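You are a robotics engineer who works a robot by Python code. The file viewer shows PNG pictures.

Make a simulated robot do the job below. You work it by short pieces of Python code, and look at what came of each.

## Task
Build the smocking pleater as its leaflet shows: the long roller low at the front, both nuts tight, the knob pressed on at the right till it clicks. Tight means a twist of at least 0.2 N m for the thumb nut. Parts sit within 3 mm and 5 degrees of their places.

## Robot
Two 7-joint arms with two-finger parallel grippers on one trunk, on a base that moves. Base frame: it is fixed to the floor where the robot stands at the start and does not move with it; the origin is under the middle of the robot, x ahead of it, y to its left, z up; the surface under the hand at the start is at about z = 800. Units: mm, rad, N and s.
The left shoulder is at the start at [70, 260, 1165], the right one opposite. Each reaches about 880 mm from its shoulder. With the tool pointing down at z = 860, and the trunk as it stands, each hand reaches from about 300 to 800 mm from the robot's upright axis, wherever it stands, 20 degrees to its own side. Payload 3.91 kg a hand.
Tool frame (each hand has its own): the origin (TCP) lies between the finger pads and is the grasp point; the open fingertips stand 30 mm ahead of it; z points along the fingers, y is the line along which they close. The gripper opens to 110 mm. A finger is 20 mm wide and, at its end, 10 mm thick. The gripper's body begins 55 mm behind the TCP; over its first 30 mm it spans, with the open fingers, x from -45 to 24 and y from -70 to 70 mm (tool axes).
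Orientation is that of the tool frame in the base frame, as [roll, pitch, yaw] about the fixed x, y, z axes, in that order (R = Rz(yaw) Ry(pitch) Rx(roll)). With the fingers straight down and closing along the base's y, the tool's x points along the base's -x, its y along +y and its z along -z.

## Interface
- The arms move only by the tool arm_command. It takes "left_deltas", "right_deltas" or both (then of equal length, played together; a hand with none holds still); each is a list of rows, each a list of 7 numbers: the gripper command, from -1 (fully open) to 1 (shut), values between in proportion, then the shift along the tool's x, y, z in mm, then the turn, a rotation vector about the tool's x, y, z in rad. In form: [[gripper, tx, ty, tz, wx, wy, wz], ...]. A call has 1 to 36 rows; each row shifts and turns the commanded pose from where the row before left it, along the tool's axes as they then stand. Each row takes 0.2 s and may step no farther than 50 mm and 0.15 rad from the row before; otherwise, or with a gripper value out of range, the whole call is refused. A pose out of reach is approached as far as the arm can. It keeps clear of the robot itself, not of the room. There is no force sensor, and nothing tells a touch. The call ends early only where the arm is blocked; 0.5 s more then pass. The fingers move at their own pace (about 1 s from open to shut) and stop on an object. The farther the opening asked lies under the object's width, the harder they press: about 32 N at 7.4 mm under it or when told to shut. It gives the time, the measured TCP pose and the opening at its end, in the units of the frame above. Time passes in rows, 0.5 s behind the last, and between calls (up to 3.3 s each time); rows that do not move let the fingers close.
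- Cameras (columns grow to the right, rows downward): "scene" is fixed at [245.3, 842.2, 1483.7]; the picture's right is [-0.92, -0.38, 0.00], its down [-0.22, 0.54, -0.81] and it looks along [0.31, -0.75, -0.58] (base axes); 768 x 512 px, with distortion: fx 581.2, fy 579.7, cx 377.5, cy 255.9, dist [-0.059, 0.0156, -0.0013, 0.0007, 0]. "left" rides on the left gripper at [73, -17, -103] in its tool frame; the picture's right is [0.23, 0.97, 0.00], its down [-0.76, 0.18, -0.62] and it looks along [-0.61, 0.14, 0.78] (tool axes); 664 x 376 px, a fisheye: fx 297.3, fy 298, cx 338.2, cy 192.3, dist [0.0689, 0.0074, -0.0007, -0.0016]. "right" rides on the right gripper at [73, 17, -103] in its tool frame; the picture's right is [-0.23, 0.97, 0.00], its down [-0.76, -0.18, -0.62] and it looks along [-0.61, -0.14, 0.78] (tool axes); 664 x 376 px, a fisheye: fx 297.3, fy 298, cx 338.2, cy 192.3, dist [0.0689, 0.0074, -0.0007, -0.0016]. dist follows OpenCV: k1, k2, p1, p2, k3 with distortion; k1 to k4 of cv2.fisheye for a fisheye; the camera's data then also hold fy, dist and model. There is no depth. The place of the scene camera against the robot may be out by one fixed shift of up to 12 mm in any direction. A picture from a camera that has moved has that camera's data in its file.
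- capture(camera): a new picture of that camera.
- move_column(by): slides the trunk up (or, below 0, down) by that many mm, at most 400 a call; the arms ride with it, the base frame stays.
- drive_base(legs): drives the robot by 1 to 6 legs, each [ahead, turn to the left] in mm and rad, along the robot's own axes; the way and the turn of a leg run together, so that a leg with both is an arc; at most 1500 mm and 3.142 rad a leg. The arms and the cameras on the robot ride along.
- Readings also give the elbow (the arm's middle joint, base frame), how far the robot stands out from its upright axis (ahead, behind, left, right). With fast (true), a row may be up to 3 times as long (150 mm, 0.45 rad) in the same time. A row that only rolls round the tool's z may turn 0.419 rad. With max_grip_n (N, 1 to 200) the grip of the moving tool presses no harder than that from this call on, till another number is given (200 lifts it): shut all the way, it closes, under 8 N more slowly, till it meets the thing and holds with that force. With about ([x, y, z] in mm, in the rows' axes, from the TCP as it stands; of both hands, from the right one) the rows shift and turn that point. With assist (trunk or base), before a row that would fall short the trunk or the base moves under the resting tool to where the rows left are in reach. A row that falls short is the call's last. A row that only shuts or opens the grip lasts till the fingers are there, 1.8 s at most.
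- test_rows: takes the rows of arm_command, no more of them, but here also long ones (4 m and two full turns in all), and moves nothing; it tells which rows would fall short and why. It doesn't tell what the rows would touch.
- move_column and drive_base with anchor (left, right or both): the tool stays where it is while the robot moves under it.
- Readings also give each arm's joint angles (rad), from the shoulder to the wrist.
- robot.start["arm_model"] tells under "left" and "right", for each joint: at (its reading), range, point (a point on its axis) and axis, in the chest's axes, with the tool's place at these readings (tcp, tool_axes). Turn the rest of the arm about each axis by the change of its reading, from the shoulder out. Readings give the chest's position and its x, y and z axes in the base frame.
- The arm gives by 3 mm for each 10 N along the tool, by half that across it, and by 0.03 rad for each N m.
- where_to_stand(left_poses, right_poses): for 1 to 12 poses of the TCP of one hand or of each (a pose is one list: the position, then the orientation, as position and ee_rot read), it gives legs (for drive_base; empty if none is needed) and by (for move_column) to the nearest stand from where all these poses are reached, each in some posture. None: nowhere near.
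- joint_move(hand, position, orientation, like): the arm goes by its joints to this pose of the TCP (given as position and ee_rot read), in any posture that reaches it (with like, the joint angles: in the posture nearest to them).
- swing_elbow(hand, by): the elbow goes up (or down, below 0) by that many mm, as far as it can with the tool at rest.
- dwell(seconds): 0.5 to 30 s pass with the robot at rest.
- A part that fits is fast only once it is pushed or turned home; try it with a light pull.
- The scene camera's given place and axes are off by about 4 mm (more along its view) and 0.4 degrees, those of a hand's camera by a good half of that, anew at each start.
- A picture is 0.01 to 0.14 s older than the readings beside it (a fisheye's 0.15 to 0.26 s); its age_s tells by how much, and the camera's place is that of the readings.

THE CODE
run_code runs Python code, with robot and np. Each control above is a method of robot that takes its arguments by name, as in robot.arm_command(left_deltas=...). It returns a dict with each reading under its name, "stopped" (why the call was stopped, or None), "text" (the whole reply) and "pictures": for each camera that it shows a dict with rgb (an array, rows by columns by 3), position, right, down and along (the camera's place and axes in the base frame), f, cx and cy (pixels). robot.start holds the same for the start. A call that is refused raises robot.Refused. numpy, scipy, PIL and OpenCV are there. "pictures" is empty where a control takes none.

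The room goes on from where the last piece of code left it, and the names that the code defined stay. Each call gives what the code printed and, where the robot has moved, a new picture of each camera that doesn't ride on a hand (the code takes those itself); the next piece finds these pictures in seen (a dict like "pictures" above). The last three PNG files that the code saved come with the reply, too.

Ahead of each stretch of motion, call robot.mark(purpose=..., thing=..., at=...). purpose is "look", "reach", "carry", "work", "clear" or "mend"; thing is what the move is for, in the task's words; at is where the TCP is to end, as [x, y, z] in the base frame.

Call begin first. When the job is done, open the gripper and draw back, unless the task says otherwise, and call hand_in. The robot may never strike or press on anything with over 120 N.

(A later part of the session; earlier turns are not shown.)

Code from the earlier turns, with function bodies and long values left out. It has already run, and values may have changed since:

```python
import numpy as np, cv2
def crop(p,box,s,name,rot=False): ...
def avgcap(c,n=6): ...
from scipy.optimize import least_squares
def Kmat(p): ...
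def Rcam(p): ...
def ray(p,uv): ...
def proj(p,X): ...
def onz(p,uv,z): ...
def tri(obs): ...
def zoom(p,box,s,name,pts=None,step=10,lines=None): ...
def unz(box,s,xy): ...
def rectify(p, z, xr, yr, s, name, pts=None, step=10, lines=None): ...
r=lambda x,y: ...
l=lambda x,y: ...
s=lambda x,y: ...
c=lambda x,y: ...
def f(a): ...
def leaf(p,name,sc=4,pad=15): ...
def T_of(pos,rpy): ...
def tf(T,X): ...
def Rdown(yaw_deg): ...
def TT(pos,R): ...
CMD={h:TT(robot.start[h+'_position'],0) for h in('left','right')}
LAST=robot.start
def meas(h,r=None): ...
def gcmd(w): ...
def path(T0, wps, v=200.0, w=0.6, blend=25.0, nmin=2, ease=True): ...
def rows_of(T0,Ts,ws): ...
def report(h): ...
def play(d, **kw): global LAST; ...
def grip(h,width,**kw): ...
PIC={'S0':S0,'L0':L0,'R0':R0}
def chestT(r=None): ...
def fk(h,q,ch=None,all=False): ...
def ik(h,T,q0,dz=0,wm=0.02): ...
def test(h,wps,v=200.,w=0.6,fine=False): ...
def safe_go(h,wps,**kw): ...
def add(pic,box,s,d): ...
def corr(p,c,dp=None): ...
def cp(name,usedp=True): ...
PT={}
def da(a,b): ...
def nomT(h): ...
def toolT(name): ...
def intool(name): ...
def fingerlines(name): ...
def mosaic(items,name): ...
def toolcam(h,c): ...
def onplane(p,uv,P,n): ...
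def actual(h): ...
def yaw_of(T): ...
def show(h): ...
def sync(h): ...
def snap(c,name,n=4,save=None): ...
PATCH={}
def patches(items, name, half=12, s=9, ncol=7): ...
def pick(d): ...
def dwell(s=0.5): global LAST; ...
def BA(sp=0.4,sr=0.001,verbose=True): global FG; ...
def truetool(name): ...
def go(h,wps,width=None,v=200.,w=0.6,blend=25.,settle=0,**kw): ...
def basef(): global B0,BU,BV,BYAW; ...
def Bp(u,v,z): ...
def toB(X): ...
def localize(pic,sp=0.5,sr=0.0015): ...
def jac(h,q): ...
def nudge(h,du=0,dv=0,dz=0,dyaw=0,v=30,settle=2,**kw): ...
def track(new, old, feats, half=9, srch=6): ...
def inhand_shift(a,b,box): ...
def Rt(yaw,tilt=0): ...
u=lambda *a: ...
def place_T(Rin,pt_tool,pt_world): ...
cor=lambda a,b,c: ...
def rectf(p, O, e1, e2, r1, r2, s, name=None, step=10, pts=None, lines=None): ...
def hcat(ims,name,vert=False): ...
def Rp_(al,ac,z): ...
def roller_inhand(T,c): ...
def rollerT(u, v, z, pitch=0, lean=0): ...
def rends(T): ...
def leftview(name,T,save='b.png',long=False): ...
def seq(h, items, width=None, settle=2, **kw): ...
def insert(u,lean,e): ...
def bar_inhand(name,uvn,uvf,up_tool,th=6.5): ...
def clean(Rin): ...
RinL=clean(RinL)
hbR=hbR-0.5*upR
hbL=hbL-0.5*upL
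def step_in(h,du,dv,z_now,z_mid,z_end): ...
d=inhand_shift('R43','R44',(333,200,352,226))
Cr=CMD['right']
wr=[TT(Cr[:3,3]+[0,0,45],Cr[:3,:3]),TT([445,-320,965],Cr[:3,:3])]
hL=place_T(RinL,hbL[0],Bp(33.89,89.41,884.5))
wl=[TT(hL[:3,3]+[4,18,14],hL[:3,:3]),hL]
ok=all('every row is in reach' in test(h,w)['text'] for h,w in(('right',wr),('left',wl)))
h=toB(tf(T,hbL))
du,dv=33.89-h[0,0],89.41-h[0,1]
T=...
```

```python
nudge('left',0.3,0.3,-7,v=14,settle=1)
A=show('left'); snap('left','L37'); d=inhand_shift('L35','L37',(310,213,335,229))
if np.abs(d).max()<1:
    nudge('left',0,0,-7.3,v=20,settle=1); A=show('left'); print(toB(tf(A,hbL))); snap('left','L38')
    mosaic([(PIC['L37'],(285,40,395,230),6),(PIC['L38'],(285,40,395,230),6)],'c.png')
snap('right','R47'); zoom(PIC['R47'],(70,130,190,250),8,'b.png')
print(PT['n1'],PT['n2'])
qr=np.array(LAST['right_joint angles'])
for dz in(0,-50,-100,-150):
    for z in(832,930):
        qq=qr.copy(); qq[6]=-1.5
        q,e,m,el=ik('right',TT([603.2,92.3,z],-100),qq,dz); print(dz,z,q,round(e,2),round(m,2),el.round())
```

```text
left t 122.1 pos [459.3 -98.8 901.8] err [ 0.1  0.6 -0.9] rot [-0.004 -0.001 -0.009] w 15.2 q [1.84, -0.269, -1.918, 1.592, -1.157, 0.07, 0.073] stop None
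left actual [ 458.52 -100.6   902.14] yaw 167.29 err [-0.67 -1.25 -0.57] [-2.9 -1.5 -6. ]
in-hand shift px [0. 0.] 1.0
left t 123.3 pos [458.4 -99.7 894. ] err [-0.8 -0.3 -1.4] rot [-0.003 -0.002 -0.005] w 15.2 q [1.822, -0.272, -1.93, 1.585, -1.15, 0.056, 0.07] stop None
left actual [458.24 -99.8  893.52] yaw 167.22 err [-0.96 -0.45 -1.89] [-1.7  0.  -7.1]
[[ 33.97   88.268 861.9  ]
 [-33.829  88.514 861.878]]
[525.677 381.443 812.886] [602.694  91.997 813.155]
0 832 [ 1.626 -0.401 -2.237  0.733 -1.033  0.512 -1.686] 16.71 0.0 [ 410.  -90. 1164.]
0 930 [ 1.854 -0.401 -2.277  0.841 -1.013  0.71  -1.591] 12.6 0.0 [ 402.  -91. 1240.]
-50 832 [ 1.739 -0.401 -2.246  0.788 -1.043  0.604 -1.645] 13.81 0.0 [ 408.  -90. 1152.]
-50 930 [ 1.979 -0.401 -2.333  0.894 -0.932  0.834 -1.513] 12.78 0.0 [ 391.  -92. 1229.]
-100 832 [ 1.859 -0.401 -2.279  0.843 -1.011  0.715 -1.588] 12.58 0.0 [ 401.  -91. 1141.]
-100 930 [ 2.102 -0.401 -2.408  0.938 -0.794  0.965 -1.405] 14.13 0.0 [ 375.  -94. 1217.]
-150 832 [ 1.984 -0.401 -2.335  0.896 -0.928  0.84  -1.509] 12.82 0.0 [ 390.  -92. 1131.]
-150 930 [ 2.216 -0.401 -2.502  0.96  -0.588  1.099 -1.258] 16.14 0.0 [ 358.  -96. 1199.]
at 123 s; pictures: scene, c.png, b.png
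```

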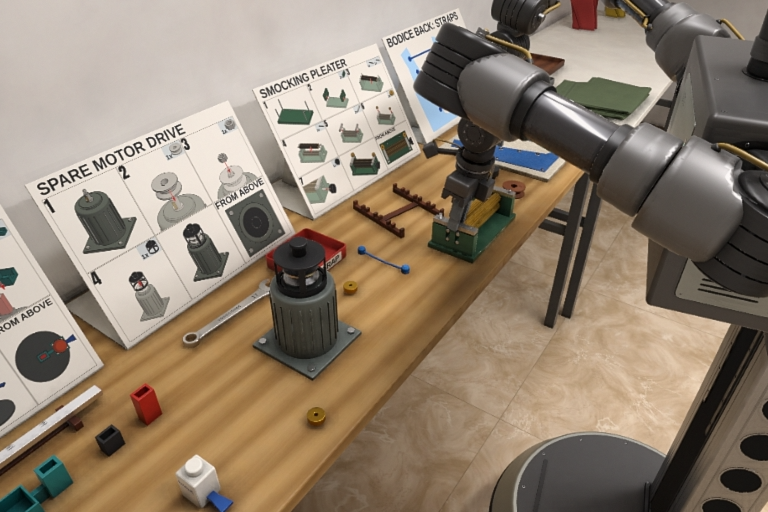

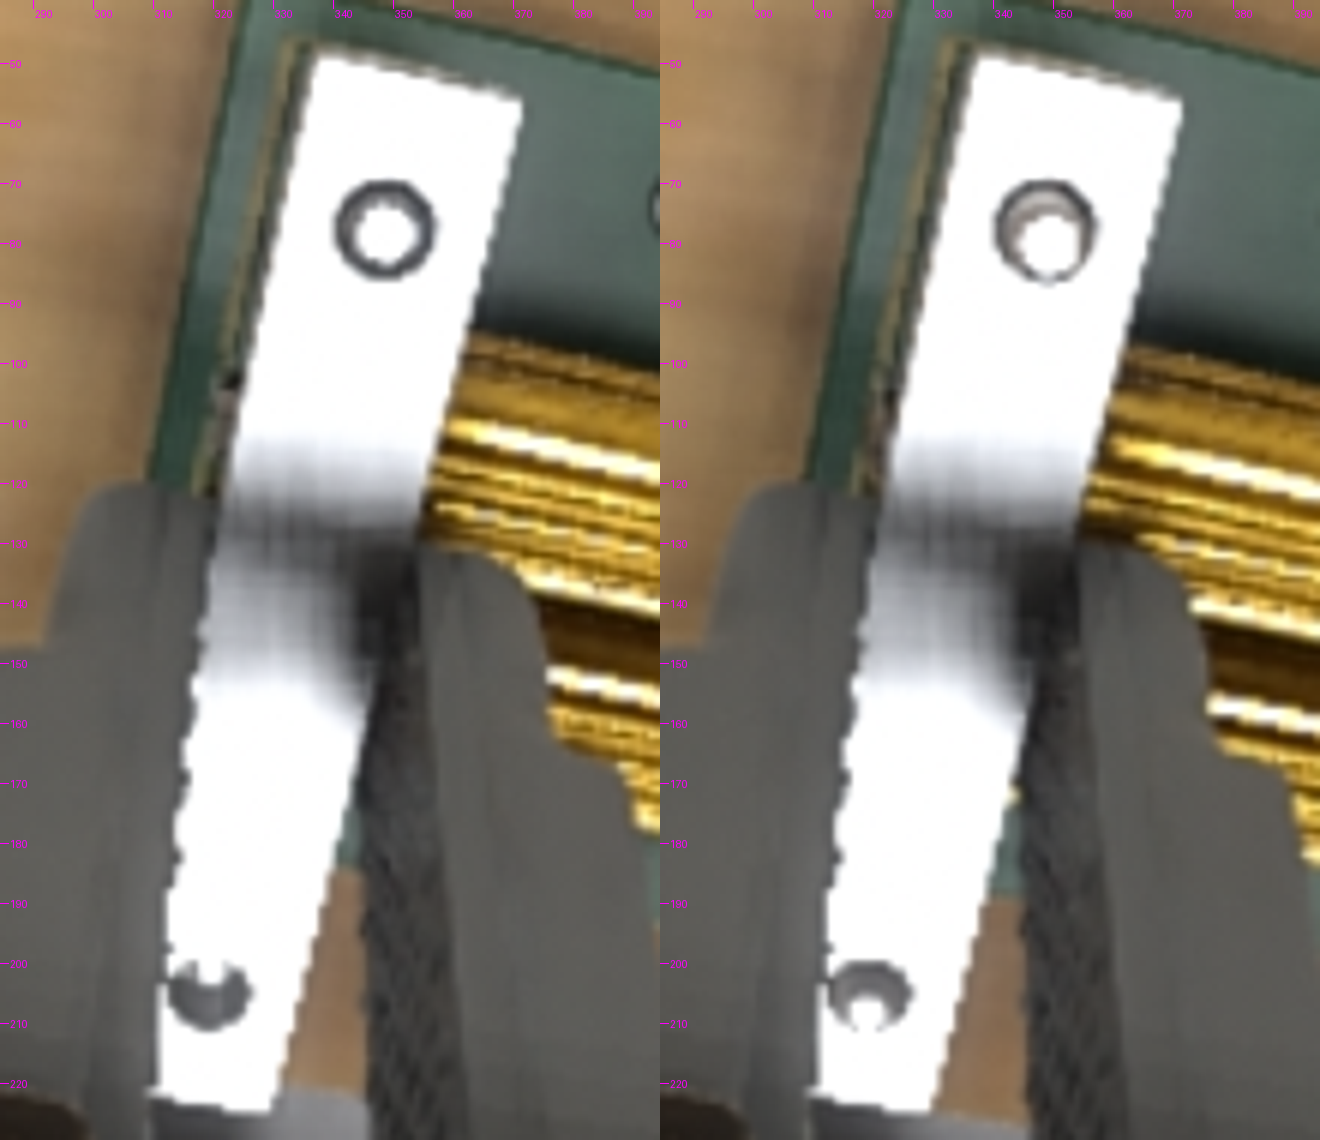

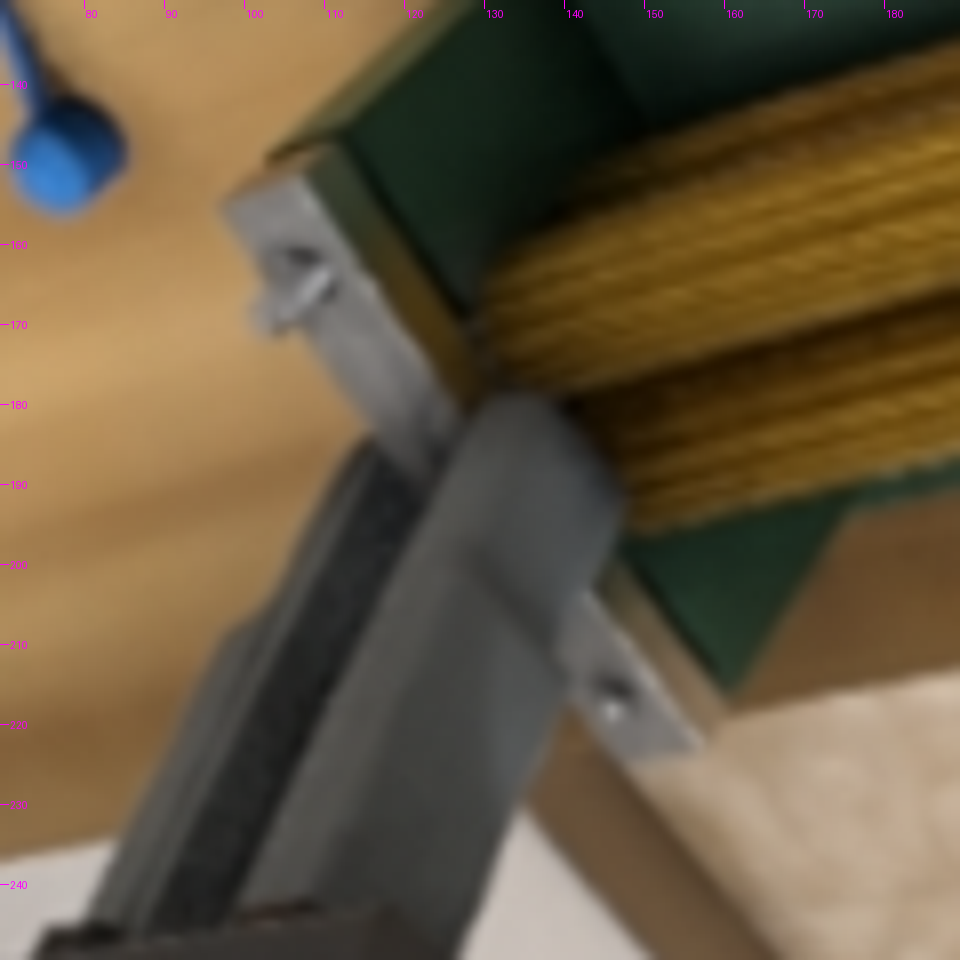

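```python
robot.mark(purpose='clear',thing='left keeper bar',at=list(CMD['left'][:3,3]+[0,0,50]))
grip('left',38)
Cl=CMD['left']; n1=PT['n1']
robot.mark(purpose='reach',thing='thumb nut for the left stud',at=[n1[0],n1[1],832.5])
safe_go('left',[TT(Cl[:3,3]+[0,5,55],Cl[:3,:3]),TT([480,150,985],Rt(205,4)),TT([505,340,975],238),TT([n1[0],n1[1],900],245)],v=210,blend=45,settle=2)
show('left'); snap('left','L39',save='a.png'); snap('right','R48'); zoom(PIC['R48'],(80,50,350,240),5,'b.png')
patches([('L39',k) for k in('n1','m1','m2','m3')],'c.png',half=26,s=7)
```

```text
left t 123.9 pos [458.5 -99.7 894.1] err [-0.7 -0.3 -1.3] rot [-0.002  0.001  0.003] w 37.9 q [1.82, -0.272, -1.93, 1.583, -1.152, 0.058, 0.077] stop None
TEST every row is in reach
left t 128.0 pos [524.6 383.4 896.3] err [-1.1  2.  -3.7] rot [-0.    -0.003  0.001] w 37.9 q [1.936, 0.785, -2.211, 1.73, -1.159, 0.192, 0.464] stop None
left actual [524.67 382.21 897.31] yaw -115.02 err [-1.    0.77 -2.69] [ 0.5 -3.4 -0.4]
at 128 s; pictures: scene, a.png, b.png, c.png
```

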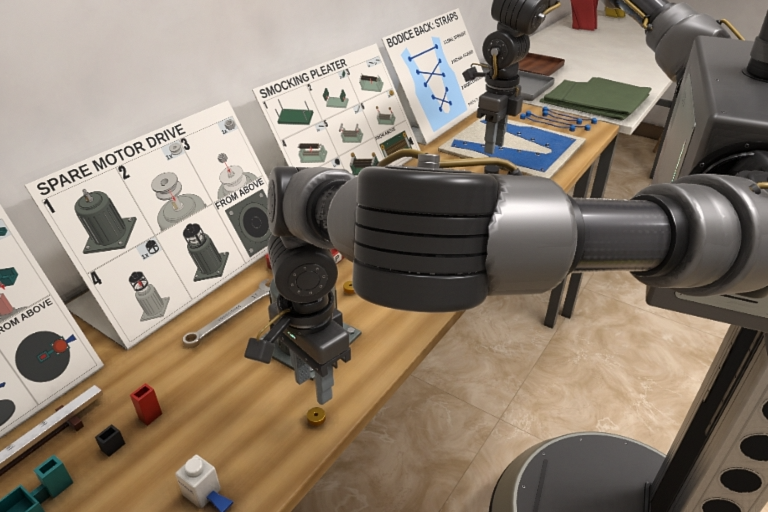

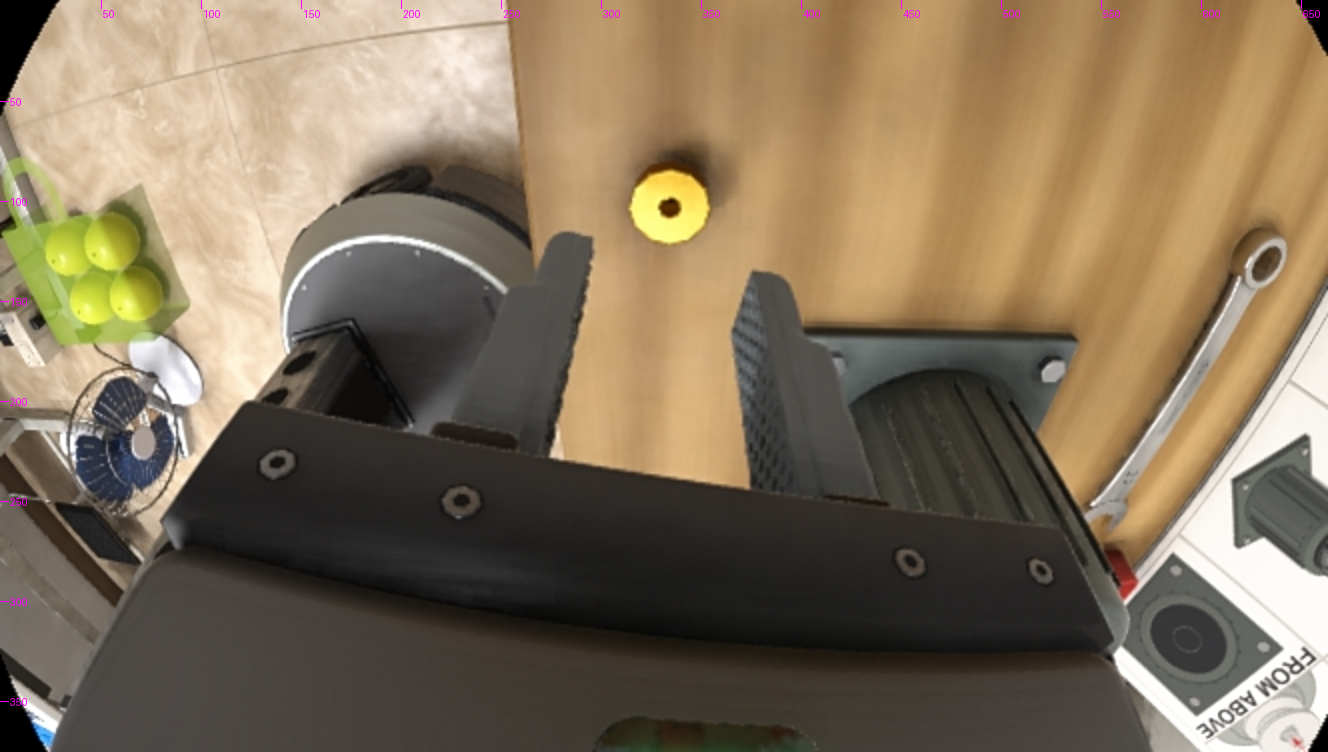

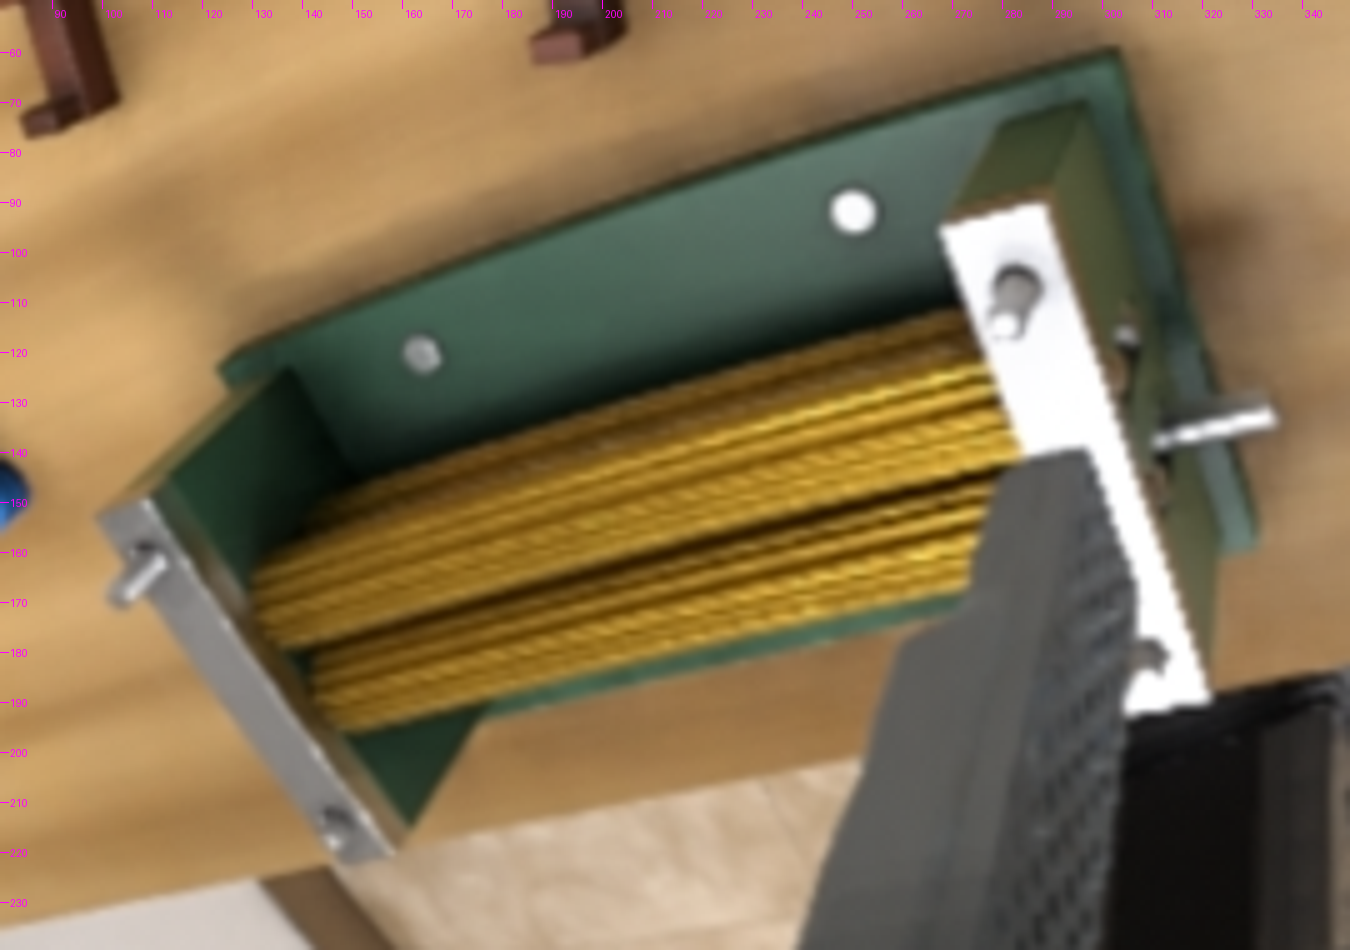

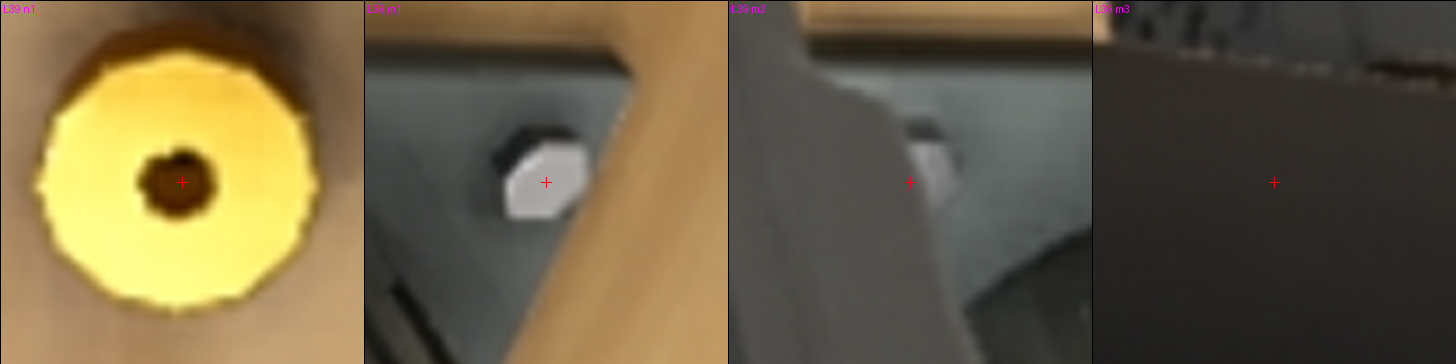

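```python
pick({('L39','n1'):(178,183),('L39','m1'):(546,181)})
T=localize('L39',sp=0.9); e=T[:3,3]-CMD['left'][:3,3]; print(e)
uv0,a_,b_,s_=PATCH[('L39','n1')]
V=onz(cp('L39'),[uv0+(np.array(x)-[a_,b_])/s_ for x in((36,184),(321,183),(178,49),(178,316),(55,118),(302,250))],PT['n1'][2])-PT['n1']
ang=np.degrees(np.arctan2(V[:,1],V[:,0])); print(np.hypot(V[:,0],V[:,1]),ang,ang%30)
va_=np.angle(np.mean(np.exp(1j*np.radians(ang)*12)))/12; flat=np.degrees(va_)+15
# tool y points along yaw+90
ny=245+((flat-(245+90)+15)%30-15); print('yaw',ny)
CMD['left'][:3,3]+=0.7*e
safe_go('left',[TT([n1[0],n1[1],832.8],ny)],v=90,settle=2)
show('left'); snap('left','L40',save='a.png'); patches([('L40',k) for k in('n1','m1')],'c.png',half=36,s=7)
```

```text
L39 dp [ 0.29 -0.11 -0.2 ] [-0.1 -0.2 -0.5] rms 0.11
[-0.731  0.653 -2.887]
[13.407 13.369 13.087 13.909 13.121 13.637] [ 168.027  -12.374   77.798 -102.754  138.115  -42.707] [18.027 17.626 17.798 17.246 18.115 17.293]
yaw 242.68414926282344
TEST every row is in reach
left t 129.6 pos [526.1 383.7 833.6] err [0.4 2.3 0.8] rot [0.    0.001 0.002] w 37.9 q [1.745, 0.785, -2.147, 1.66, -1.112, 0.084, 0.382] stop None
left actual [525.08 381.18 833.32] yaw -117.29 err [-0.59 -0.26  0.52] [-0.5 -0.5  0.4]
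at 130 s; pictures: scene, a.png, c.png
```

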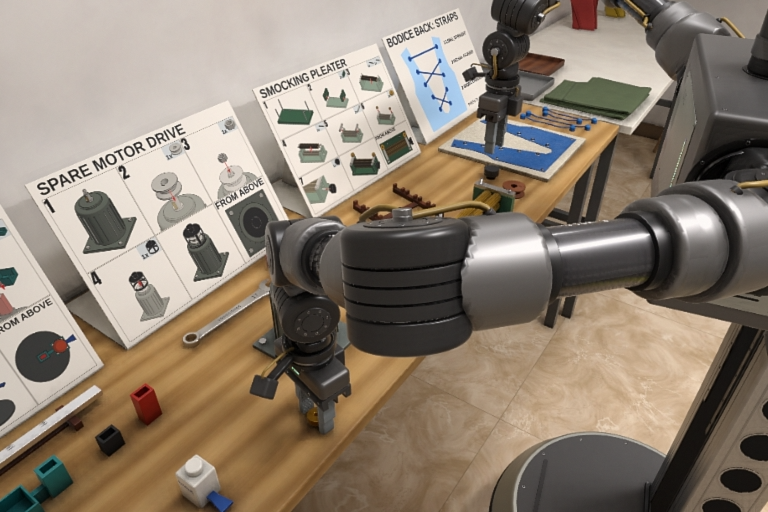

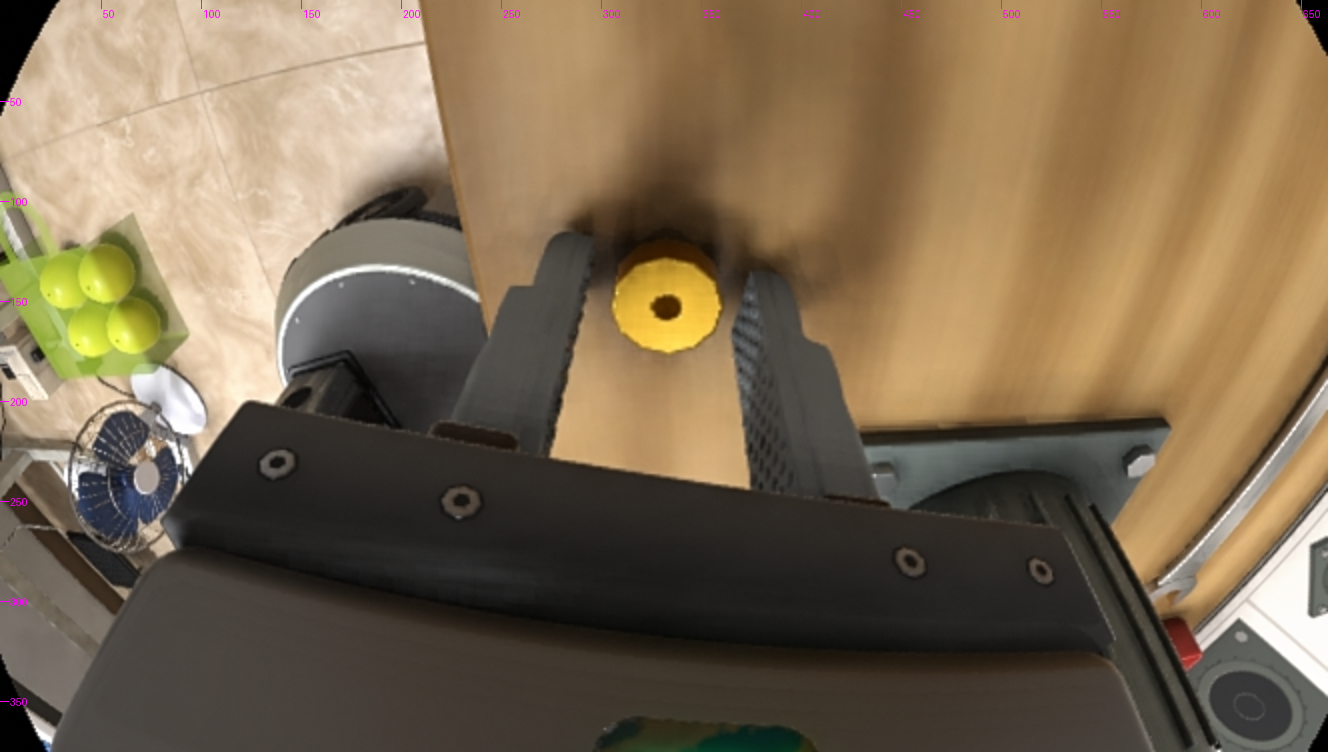

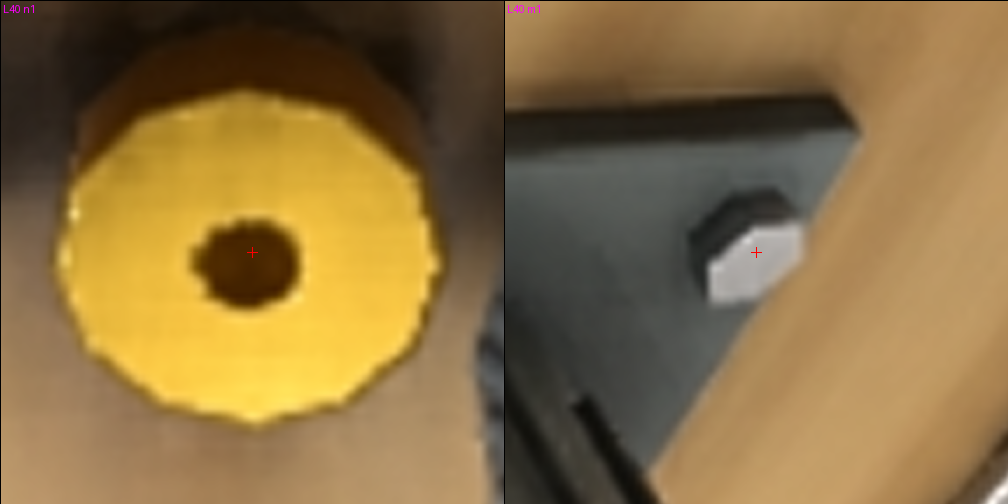

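```python
grip('left',0); show('left'); snap('left','L41')
q=intool('L41')
def nutlines(q,c,r=13.4,h=13.3,ph=15):
    a=np.radians(np.arange(13)*30+ph); a2=np.linspace(0,2*np.pi,25)
    ring=np.c_[r*np.cos(a),r*np.sin(a),0*a]
    return [proj(q,c+ring),proj(q,c+ring+[0,0,h]),proj(q,c+np.c_[3.5*np.cos(a2),3.5*np.sin(a2),0*a2])]
zoom(PIC['L41'],(295,110,375,190),12,'a.png')
qs=[]
Cl=CMD['left']
print(test('left',[TT(Cl[:3,3]+[0,0,120],Cl[:3,:3]),TT([470,200,975],280),TT(PT['pBL']+[5,40,65],325),TT(PT['pBL']+[0,0,35],325),TT(PT['pBL']+[0,0,28],245),TT(PT['pBL']+[0,0,26],165),TT(PT['pBL']+[0,0,24],85),TT(PT['pBL']+[0,0,22],5)])['text'])
for yaw in(325,165,5):
    qq=np.array([1.84,-0.269,-1.918,1.592,-1.157,0.07,0.073+np.radians(yaw-167)])
    print(ik('left',TT(PT['pBL']+[0,0,28],yaw),qq))
```

```text
left t 130.4 pos [526.2 383.8 833.4] err [0.5 2.4 0.6] rot [0.    0.001 0.002] w 25.1 q [1.745, 0.785, -2.147, 1.658, -1.112, 0.084, 0.382] stop None
left actual [525.1  381.33 833.16] yaw -117.28 err [-0.57 -0.11  0.36] [-0.9 -0.6  0.6]
TEST every row is in reach
every row is in reach
(array([ 1.795, -0.33 , -1.942,  1.218, -1.221,  0.35 ,  2.529]), np.float64(0.001278663594309408), np.float64(0.07180844848955031), array([ 412.747,  110.565, 1233.693]))
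(array([ 1.811, -0.333, -1.969,  1.229, -1.19 ,  0.37 , -0.245]), np.float64(0.0013502148928573037), np.float64(0.06866459383737444), array([ 411.477,  109.758, 1238.239]))
(array([ 1.922, -0.371, -2.157,  1.297, -0.948,  0.498, -2.896]), np.float64(0.002036615920670057), np.float64(0.03060292505488632), array([ 398.578,   99.179, 1269.071]))
at 130 s; pictures: scene, a.png
```

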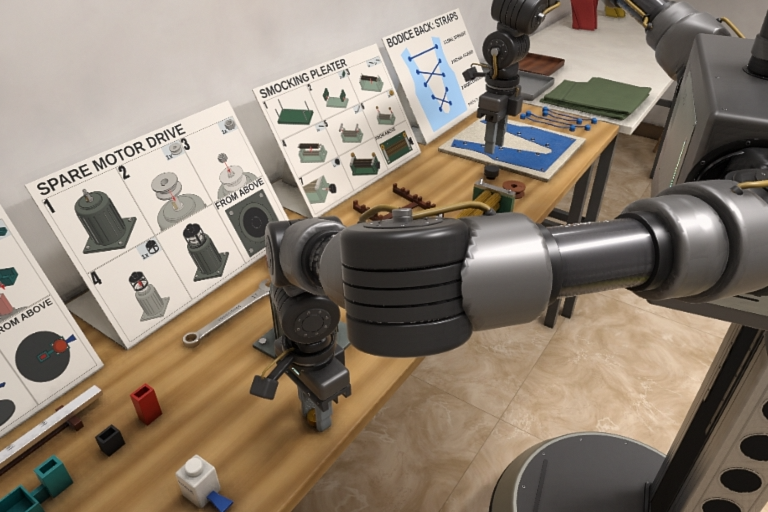

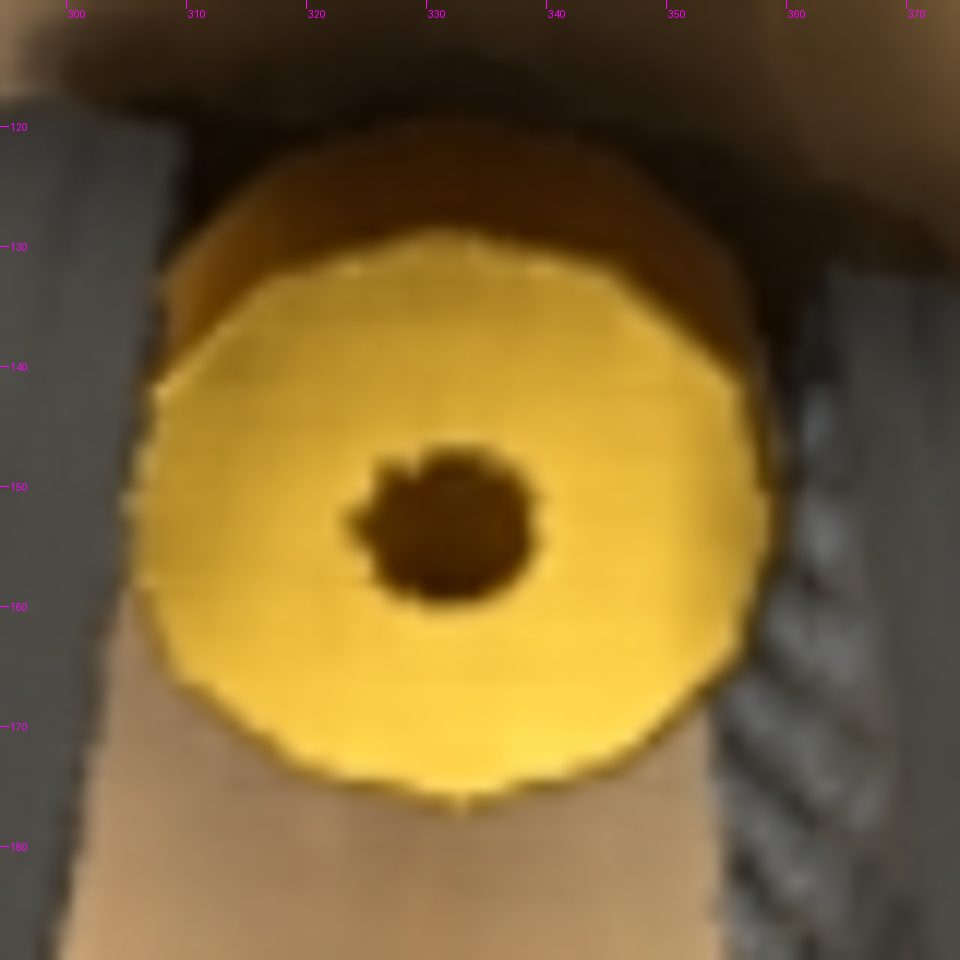

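```python
def fitnut(name,box,s,top,bot=(),z0=20.1,sz=0.7,r0=13.35,sr=0.15):
    q=intool(name); top=unz(box,s,top); bot=unz(box,s,bot) if len(bot) else np.zeros((0,2))
    def verts(x,dz):
        a=np.arange(12)*np.pi/6+x[4]; return proj(q,np.c_[x[0]+x[3]*np.cos(a),x[1]+x[3]*np.sin(a),np.full(12,x[2]+dz)])
    def near(V,P): 
        D=P[:,None]-V[None]; i=np.argmin((D**2).sum(2),1); return D[np.arange(len(P)),i].ravel()
    f=lambda x:np.r_[near(verts(x,0),top)/.4,near(verts(x,x[5]),bot)/.6,(x[2]-z0)/sz,(x[3]-r0)/sr,(x[5]-13.3)/2]
    s_=least_squares(f,[0,0,z0,r0,np.radians(15),13.3]); print('nut top',s_.x[:3],'r',s_.x[3].round(2),'phase',np.degrees(s_.x[4]).round(1),'h',s_.x[5].round(1),'cost',round(s_.cost,1)); return s_.x
x=fitnut('L41',(295,110),12,[(440,228),(610,268),(740,385),(775,515),(743,655),(615,772),(462,812),(295,765),(172,670),(128,505),(157,390),(265,285)],[(450,115),(618,153),(285,165),(163,285)])
nb=np.array([x[0],x[1],x[2]+13.3])  # centre of the nut's bottom in the tool frame
def nutT(stud,zb,yaw):
    R=Rdown(yaw); return TT(np.array([stud[0],stud[1],zb])-R@nb,R)
SL=PT['pBL'].copy(); Cl=CMD['left']
robot.mark(purpose='carry',thing='left thumb nut',at=list(nutT(SL,879,335)[:3,3]))
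safe_go('left',[TT(Cl[:3,3]+[-5,0,130],Cl[:3,:3]),TT([468,200,975],285),nutT(SL+[0,30,0],910,330),nutT(SL,885,335)],v=200,blend=40,settle=2)
A=show('left'); print(toB(tf(A,nb))); snap('left','L42',save='a.png'); snap('right','R49'); zoom(PIC['R49'],(50,120,170,240),8,'b.png')
patches([('L42',k) for k in('sL','sR','pBL','pFL','pBR','bBL','bBR','n2','kAF')],'c.png',half=14,s=8,ncol=5)
```

```text
nut top [-0.753  0.008 20.509] r 13.19 phase 16.3 h 9.7 cost 44.2
TEST every row is in reach
left t 134.9 pos [ 495.6 -109.2  919.8] err [ 0.1 -2.2  1. ] rot [ 0.001  0.002 -0.001] w 25.1 q [1.81, -0.325, -1.892, 1.21, -1.276, 0.353, 2.681] stop None
left actual [ 494.37 -109.55  919.96] yaw -25.05 err [-1.12 -2.59  1.15] [ 1.5  1.6 -0.9]
[ 33.292  86.684 886.153]
at 135 s; pictures: scene, a.png, b.png, c.png
```

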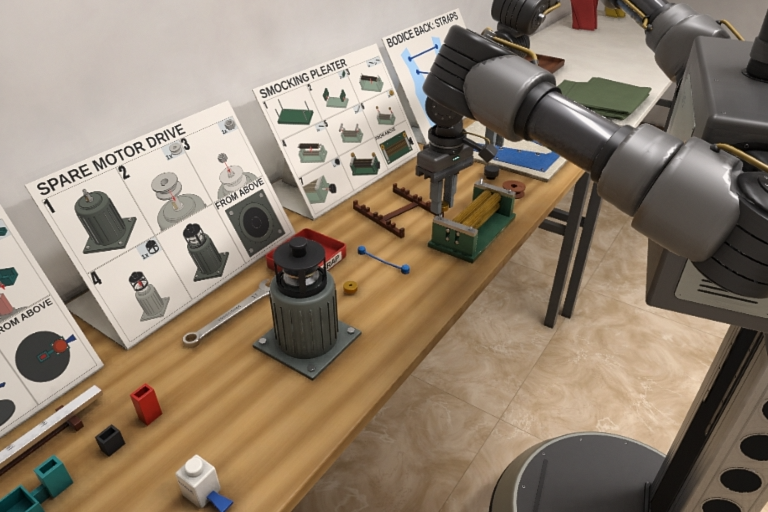

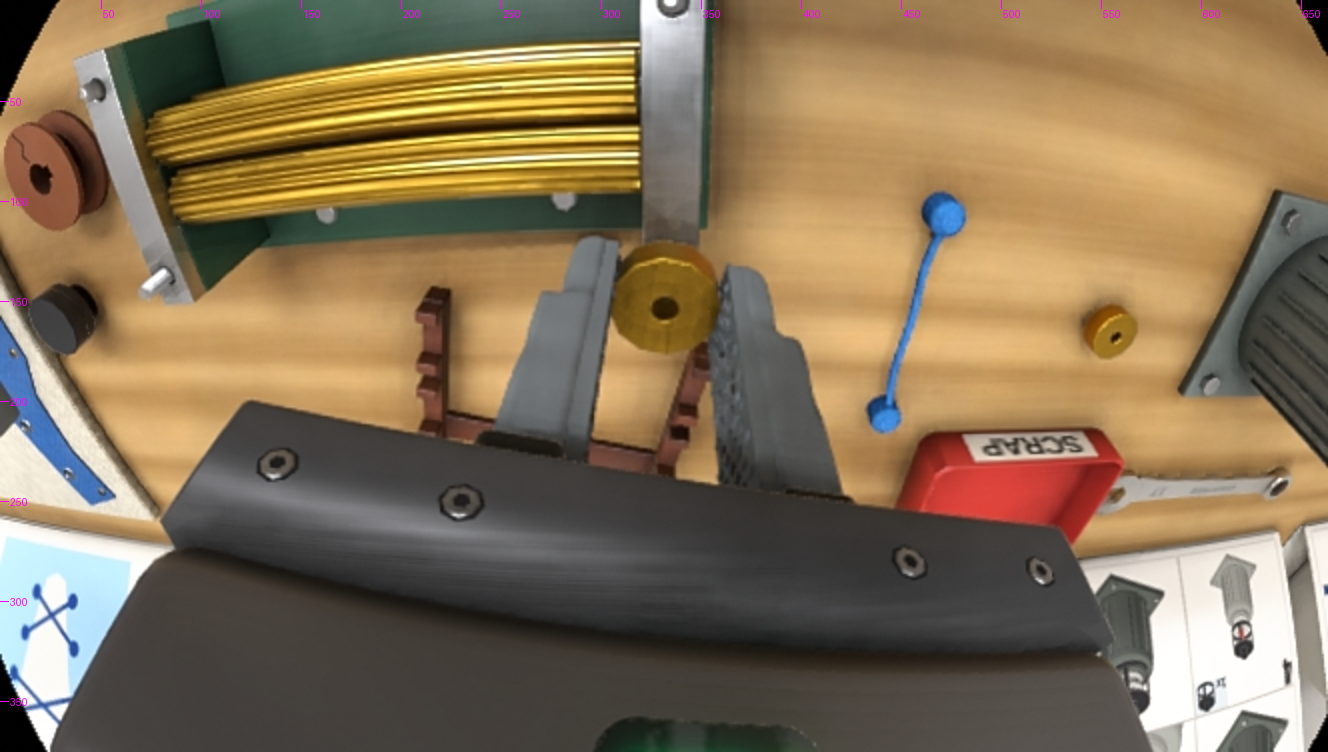

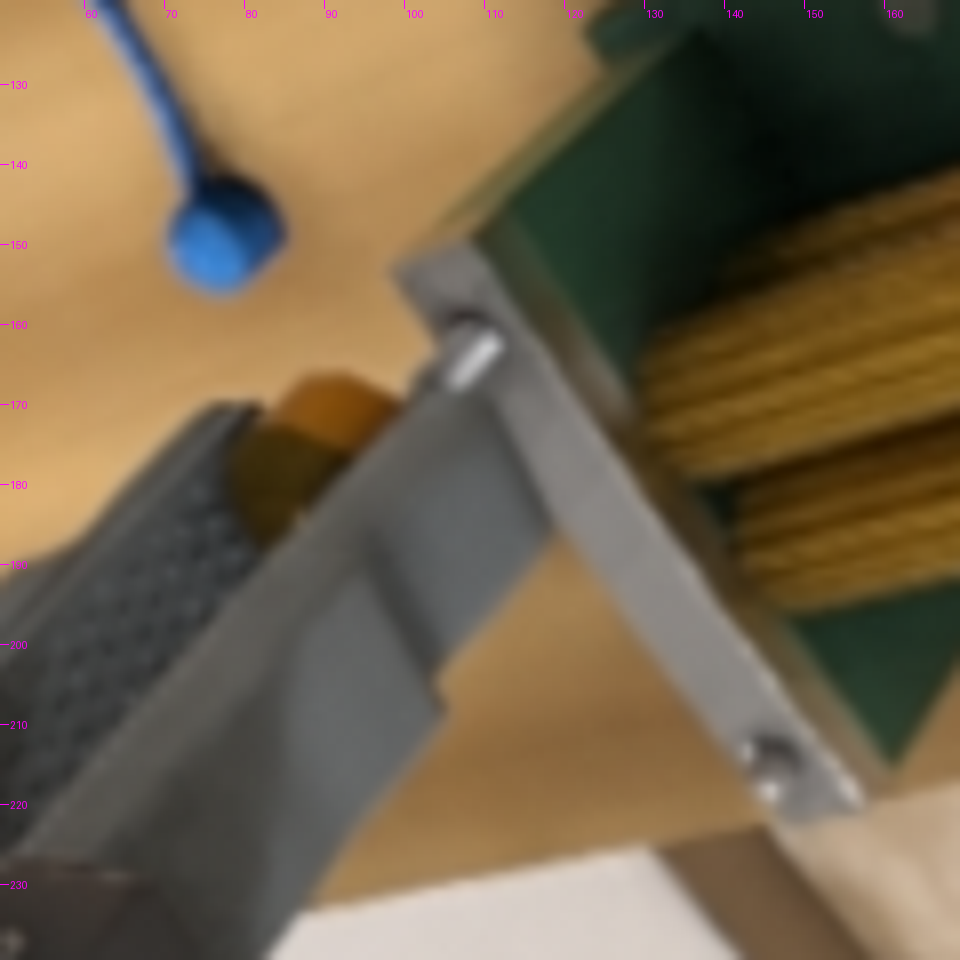

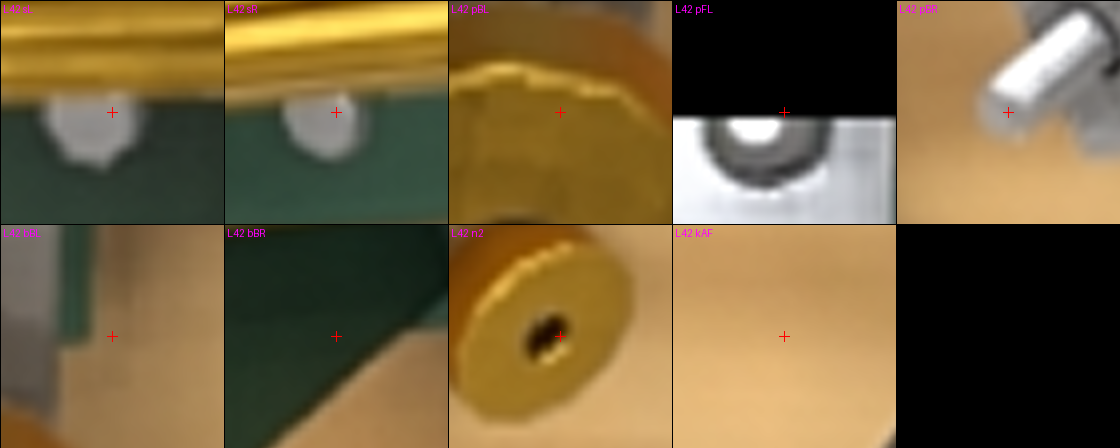

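```python
pick({('L42','sL'):(93,120),('L42','sR'):(322,118),('L42','pFL'):(755,116),('L42','pBR'):(1001,114),('L42','bBL'):(91,345),('L42','n2'):(548,340)})
T=localize('L42',sp=0.9); h=toB(tf(T,nb)); print(h,'stud',toB(SL),'cmd',toB(tf(CMD['left'],nb)))
q=intool('L42')
zoom(PIC['L42'],(295,110,375,190),12,'a.png',lines=nutlines(q,x[:3],13.2,9.7,16.3))
mosaic([(PIC['S0'],(296,398,336,438),14),(PIC['R3'],(0,162,40,202),14),(PIC['L16'],(36,65,76,105),14)],'b.png')
```

```text
L42 dp [0.11 1.73 0.17] [0.1 1.3 0.5] rms 0.3
[ 32.857  88.416 886.231] stud [ 33.891  89.413 878.814] cmd [ 33.891  89.413 885.   ]
at 135 s; pictures: a.png, b.png
```

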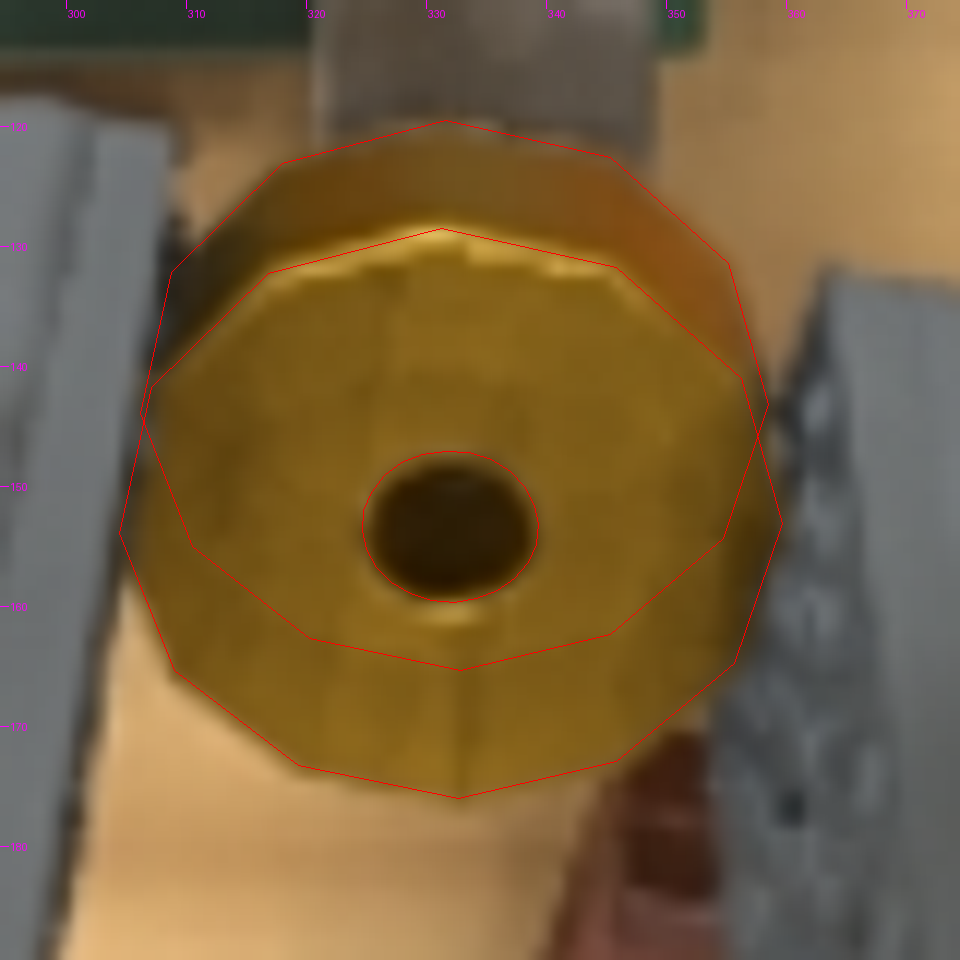

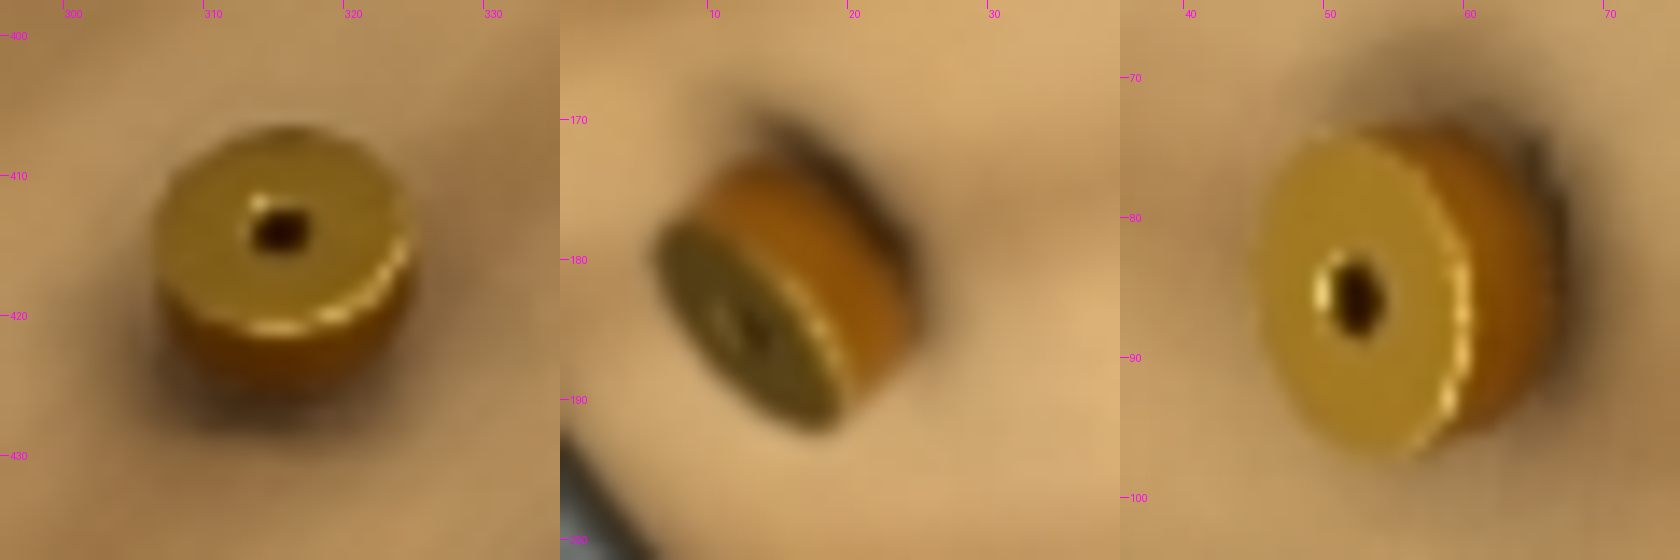

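```python
snap('left','L43',save='a.png'); snap('right','R50')
zoom(PIC['R50'],(60,110,180,220),7,'b.png')
snap('scene','S50'); zoom(PIC['S50'],(0,0,768,512),2,'c.png',step=50)
```

```text
at 135 s; pictures: a.png, b.png, c.png
```

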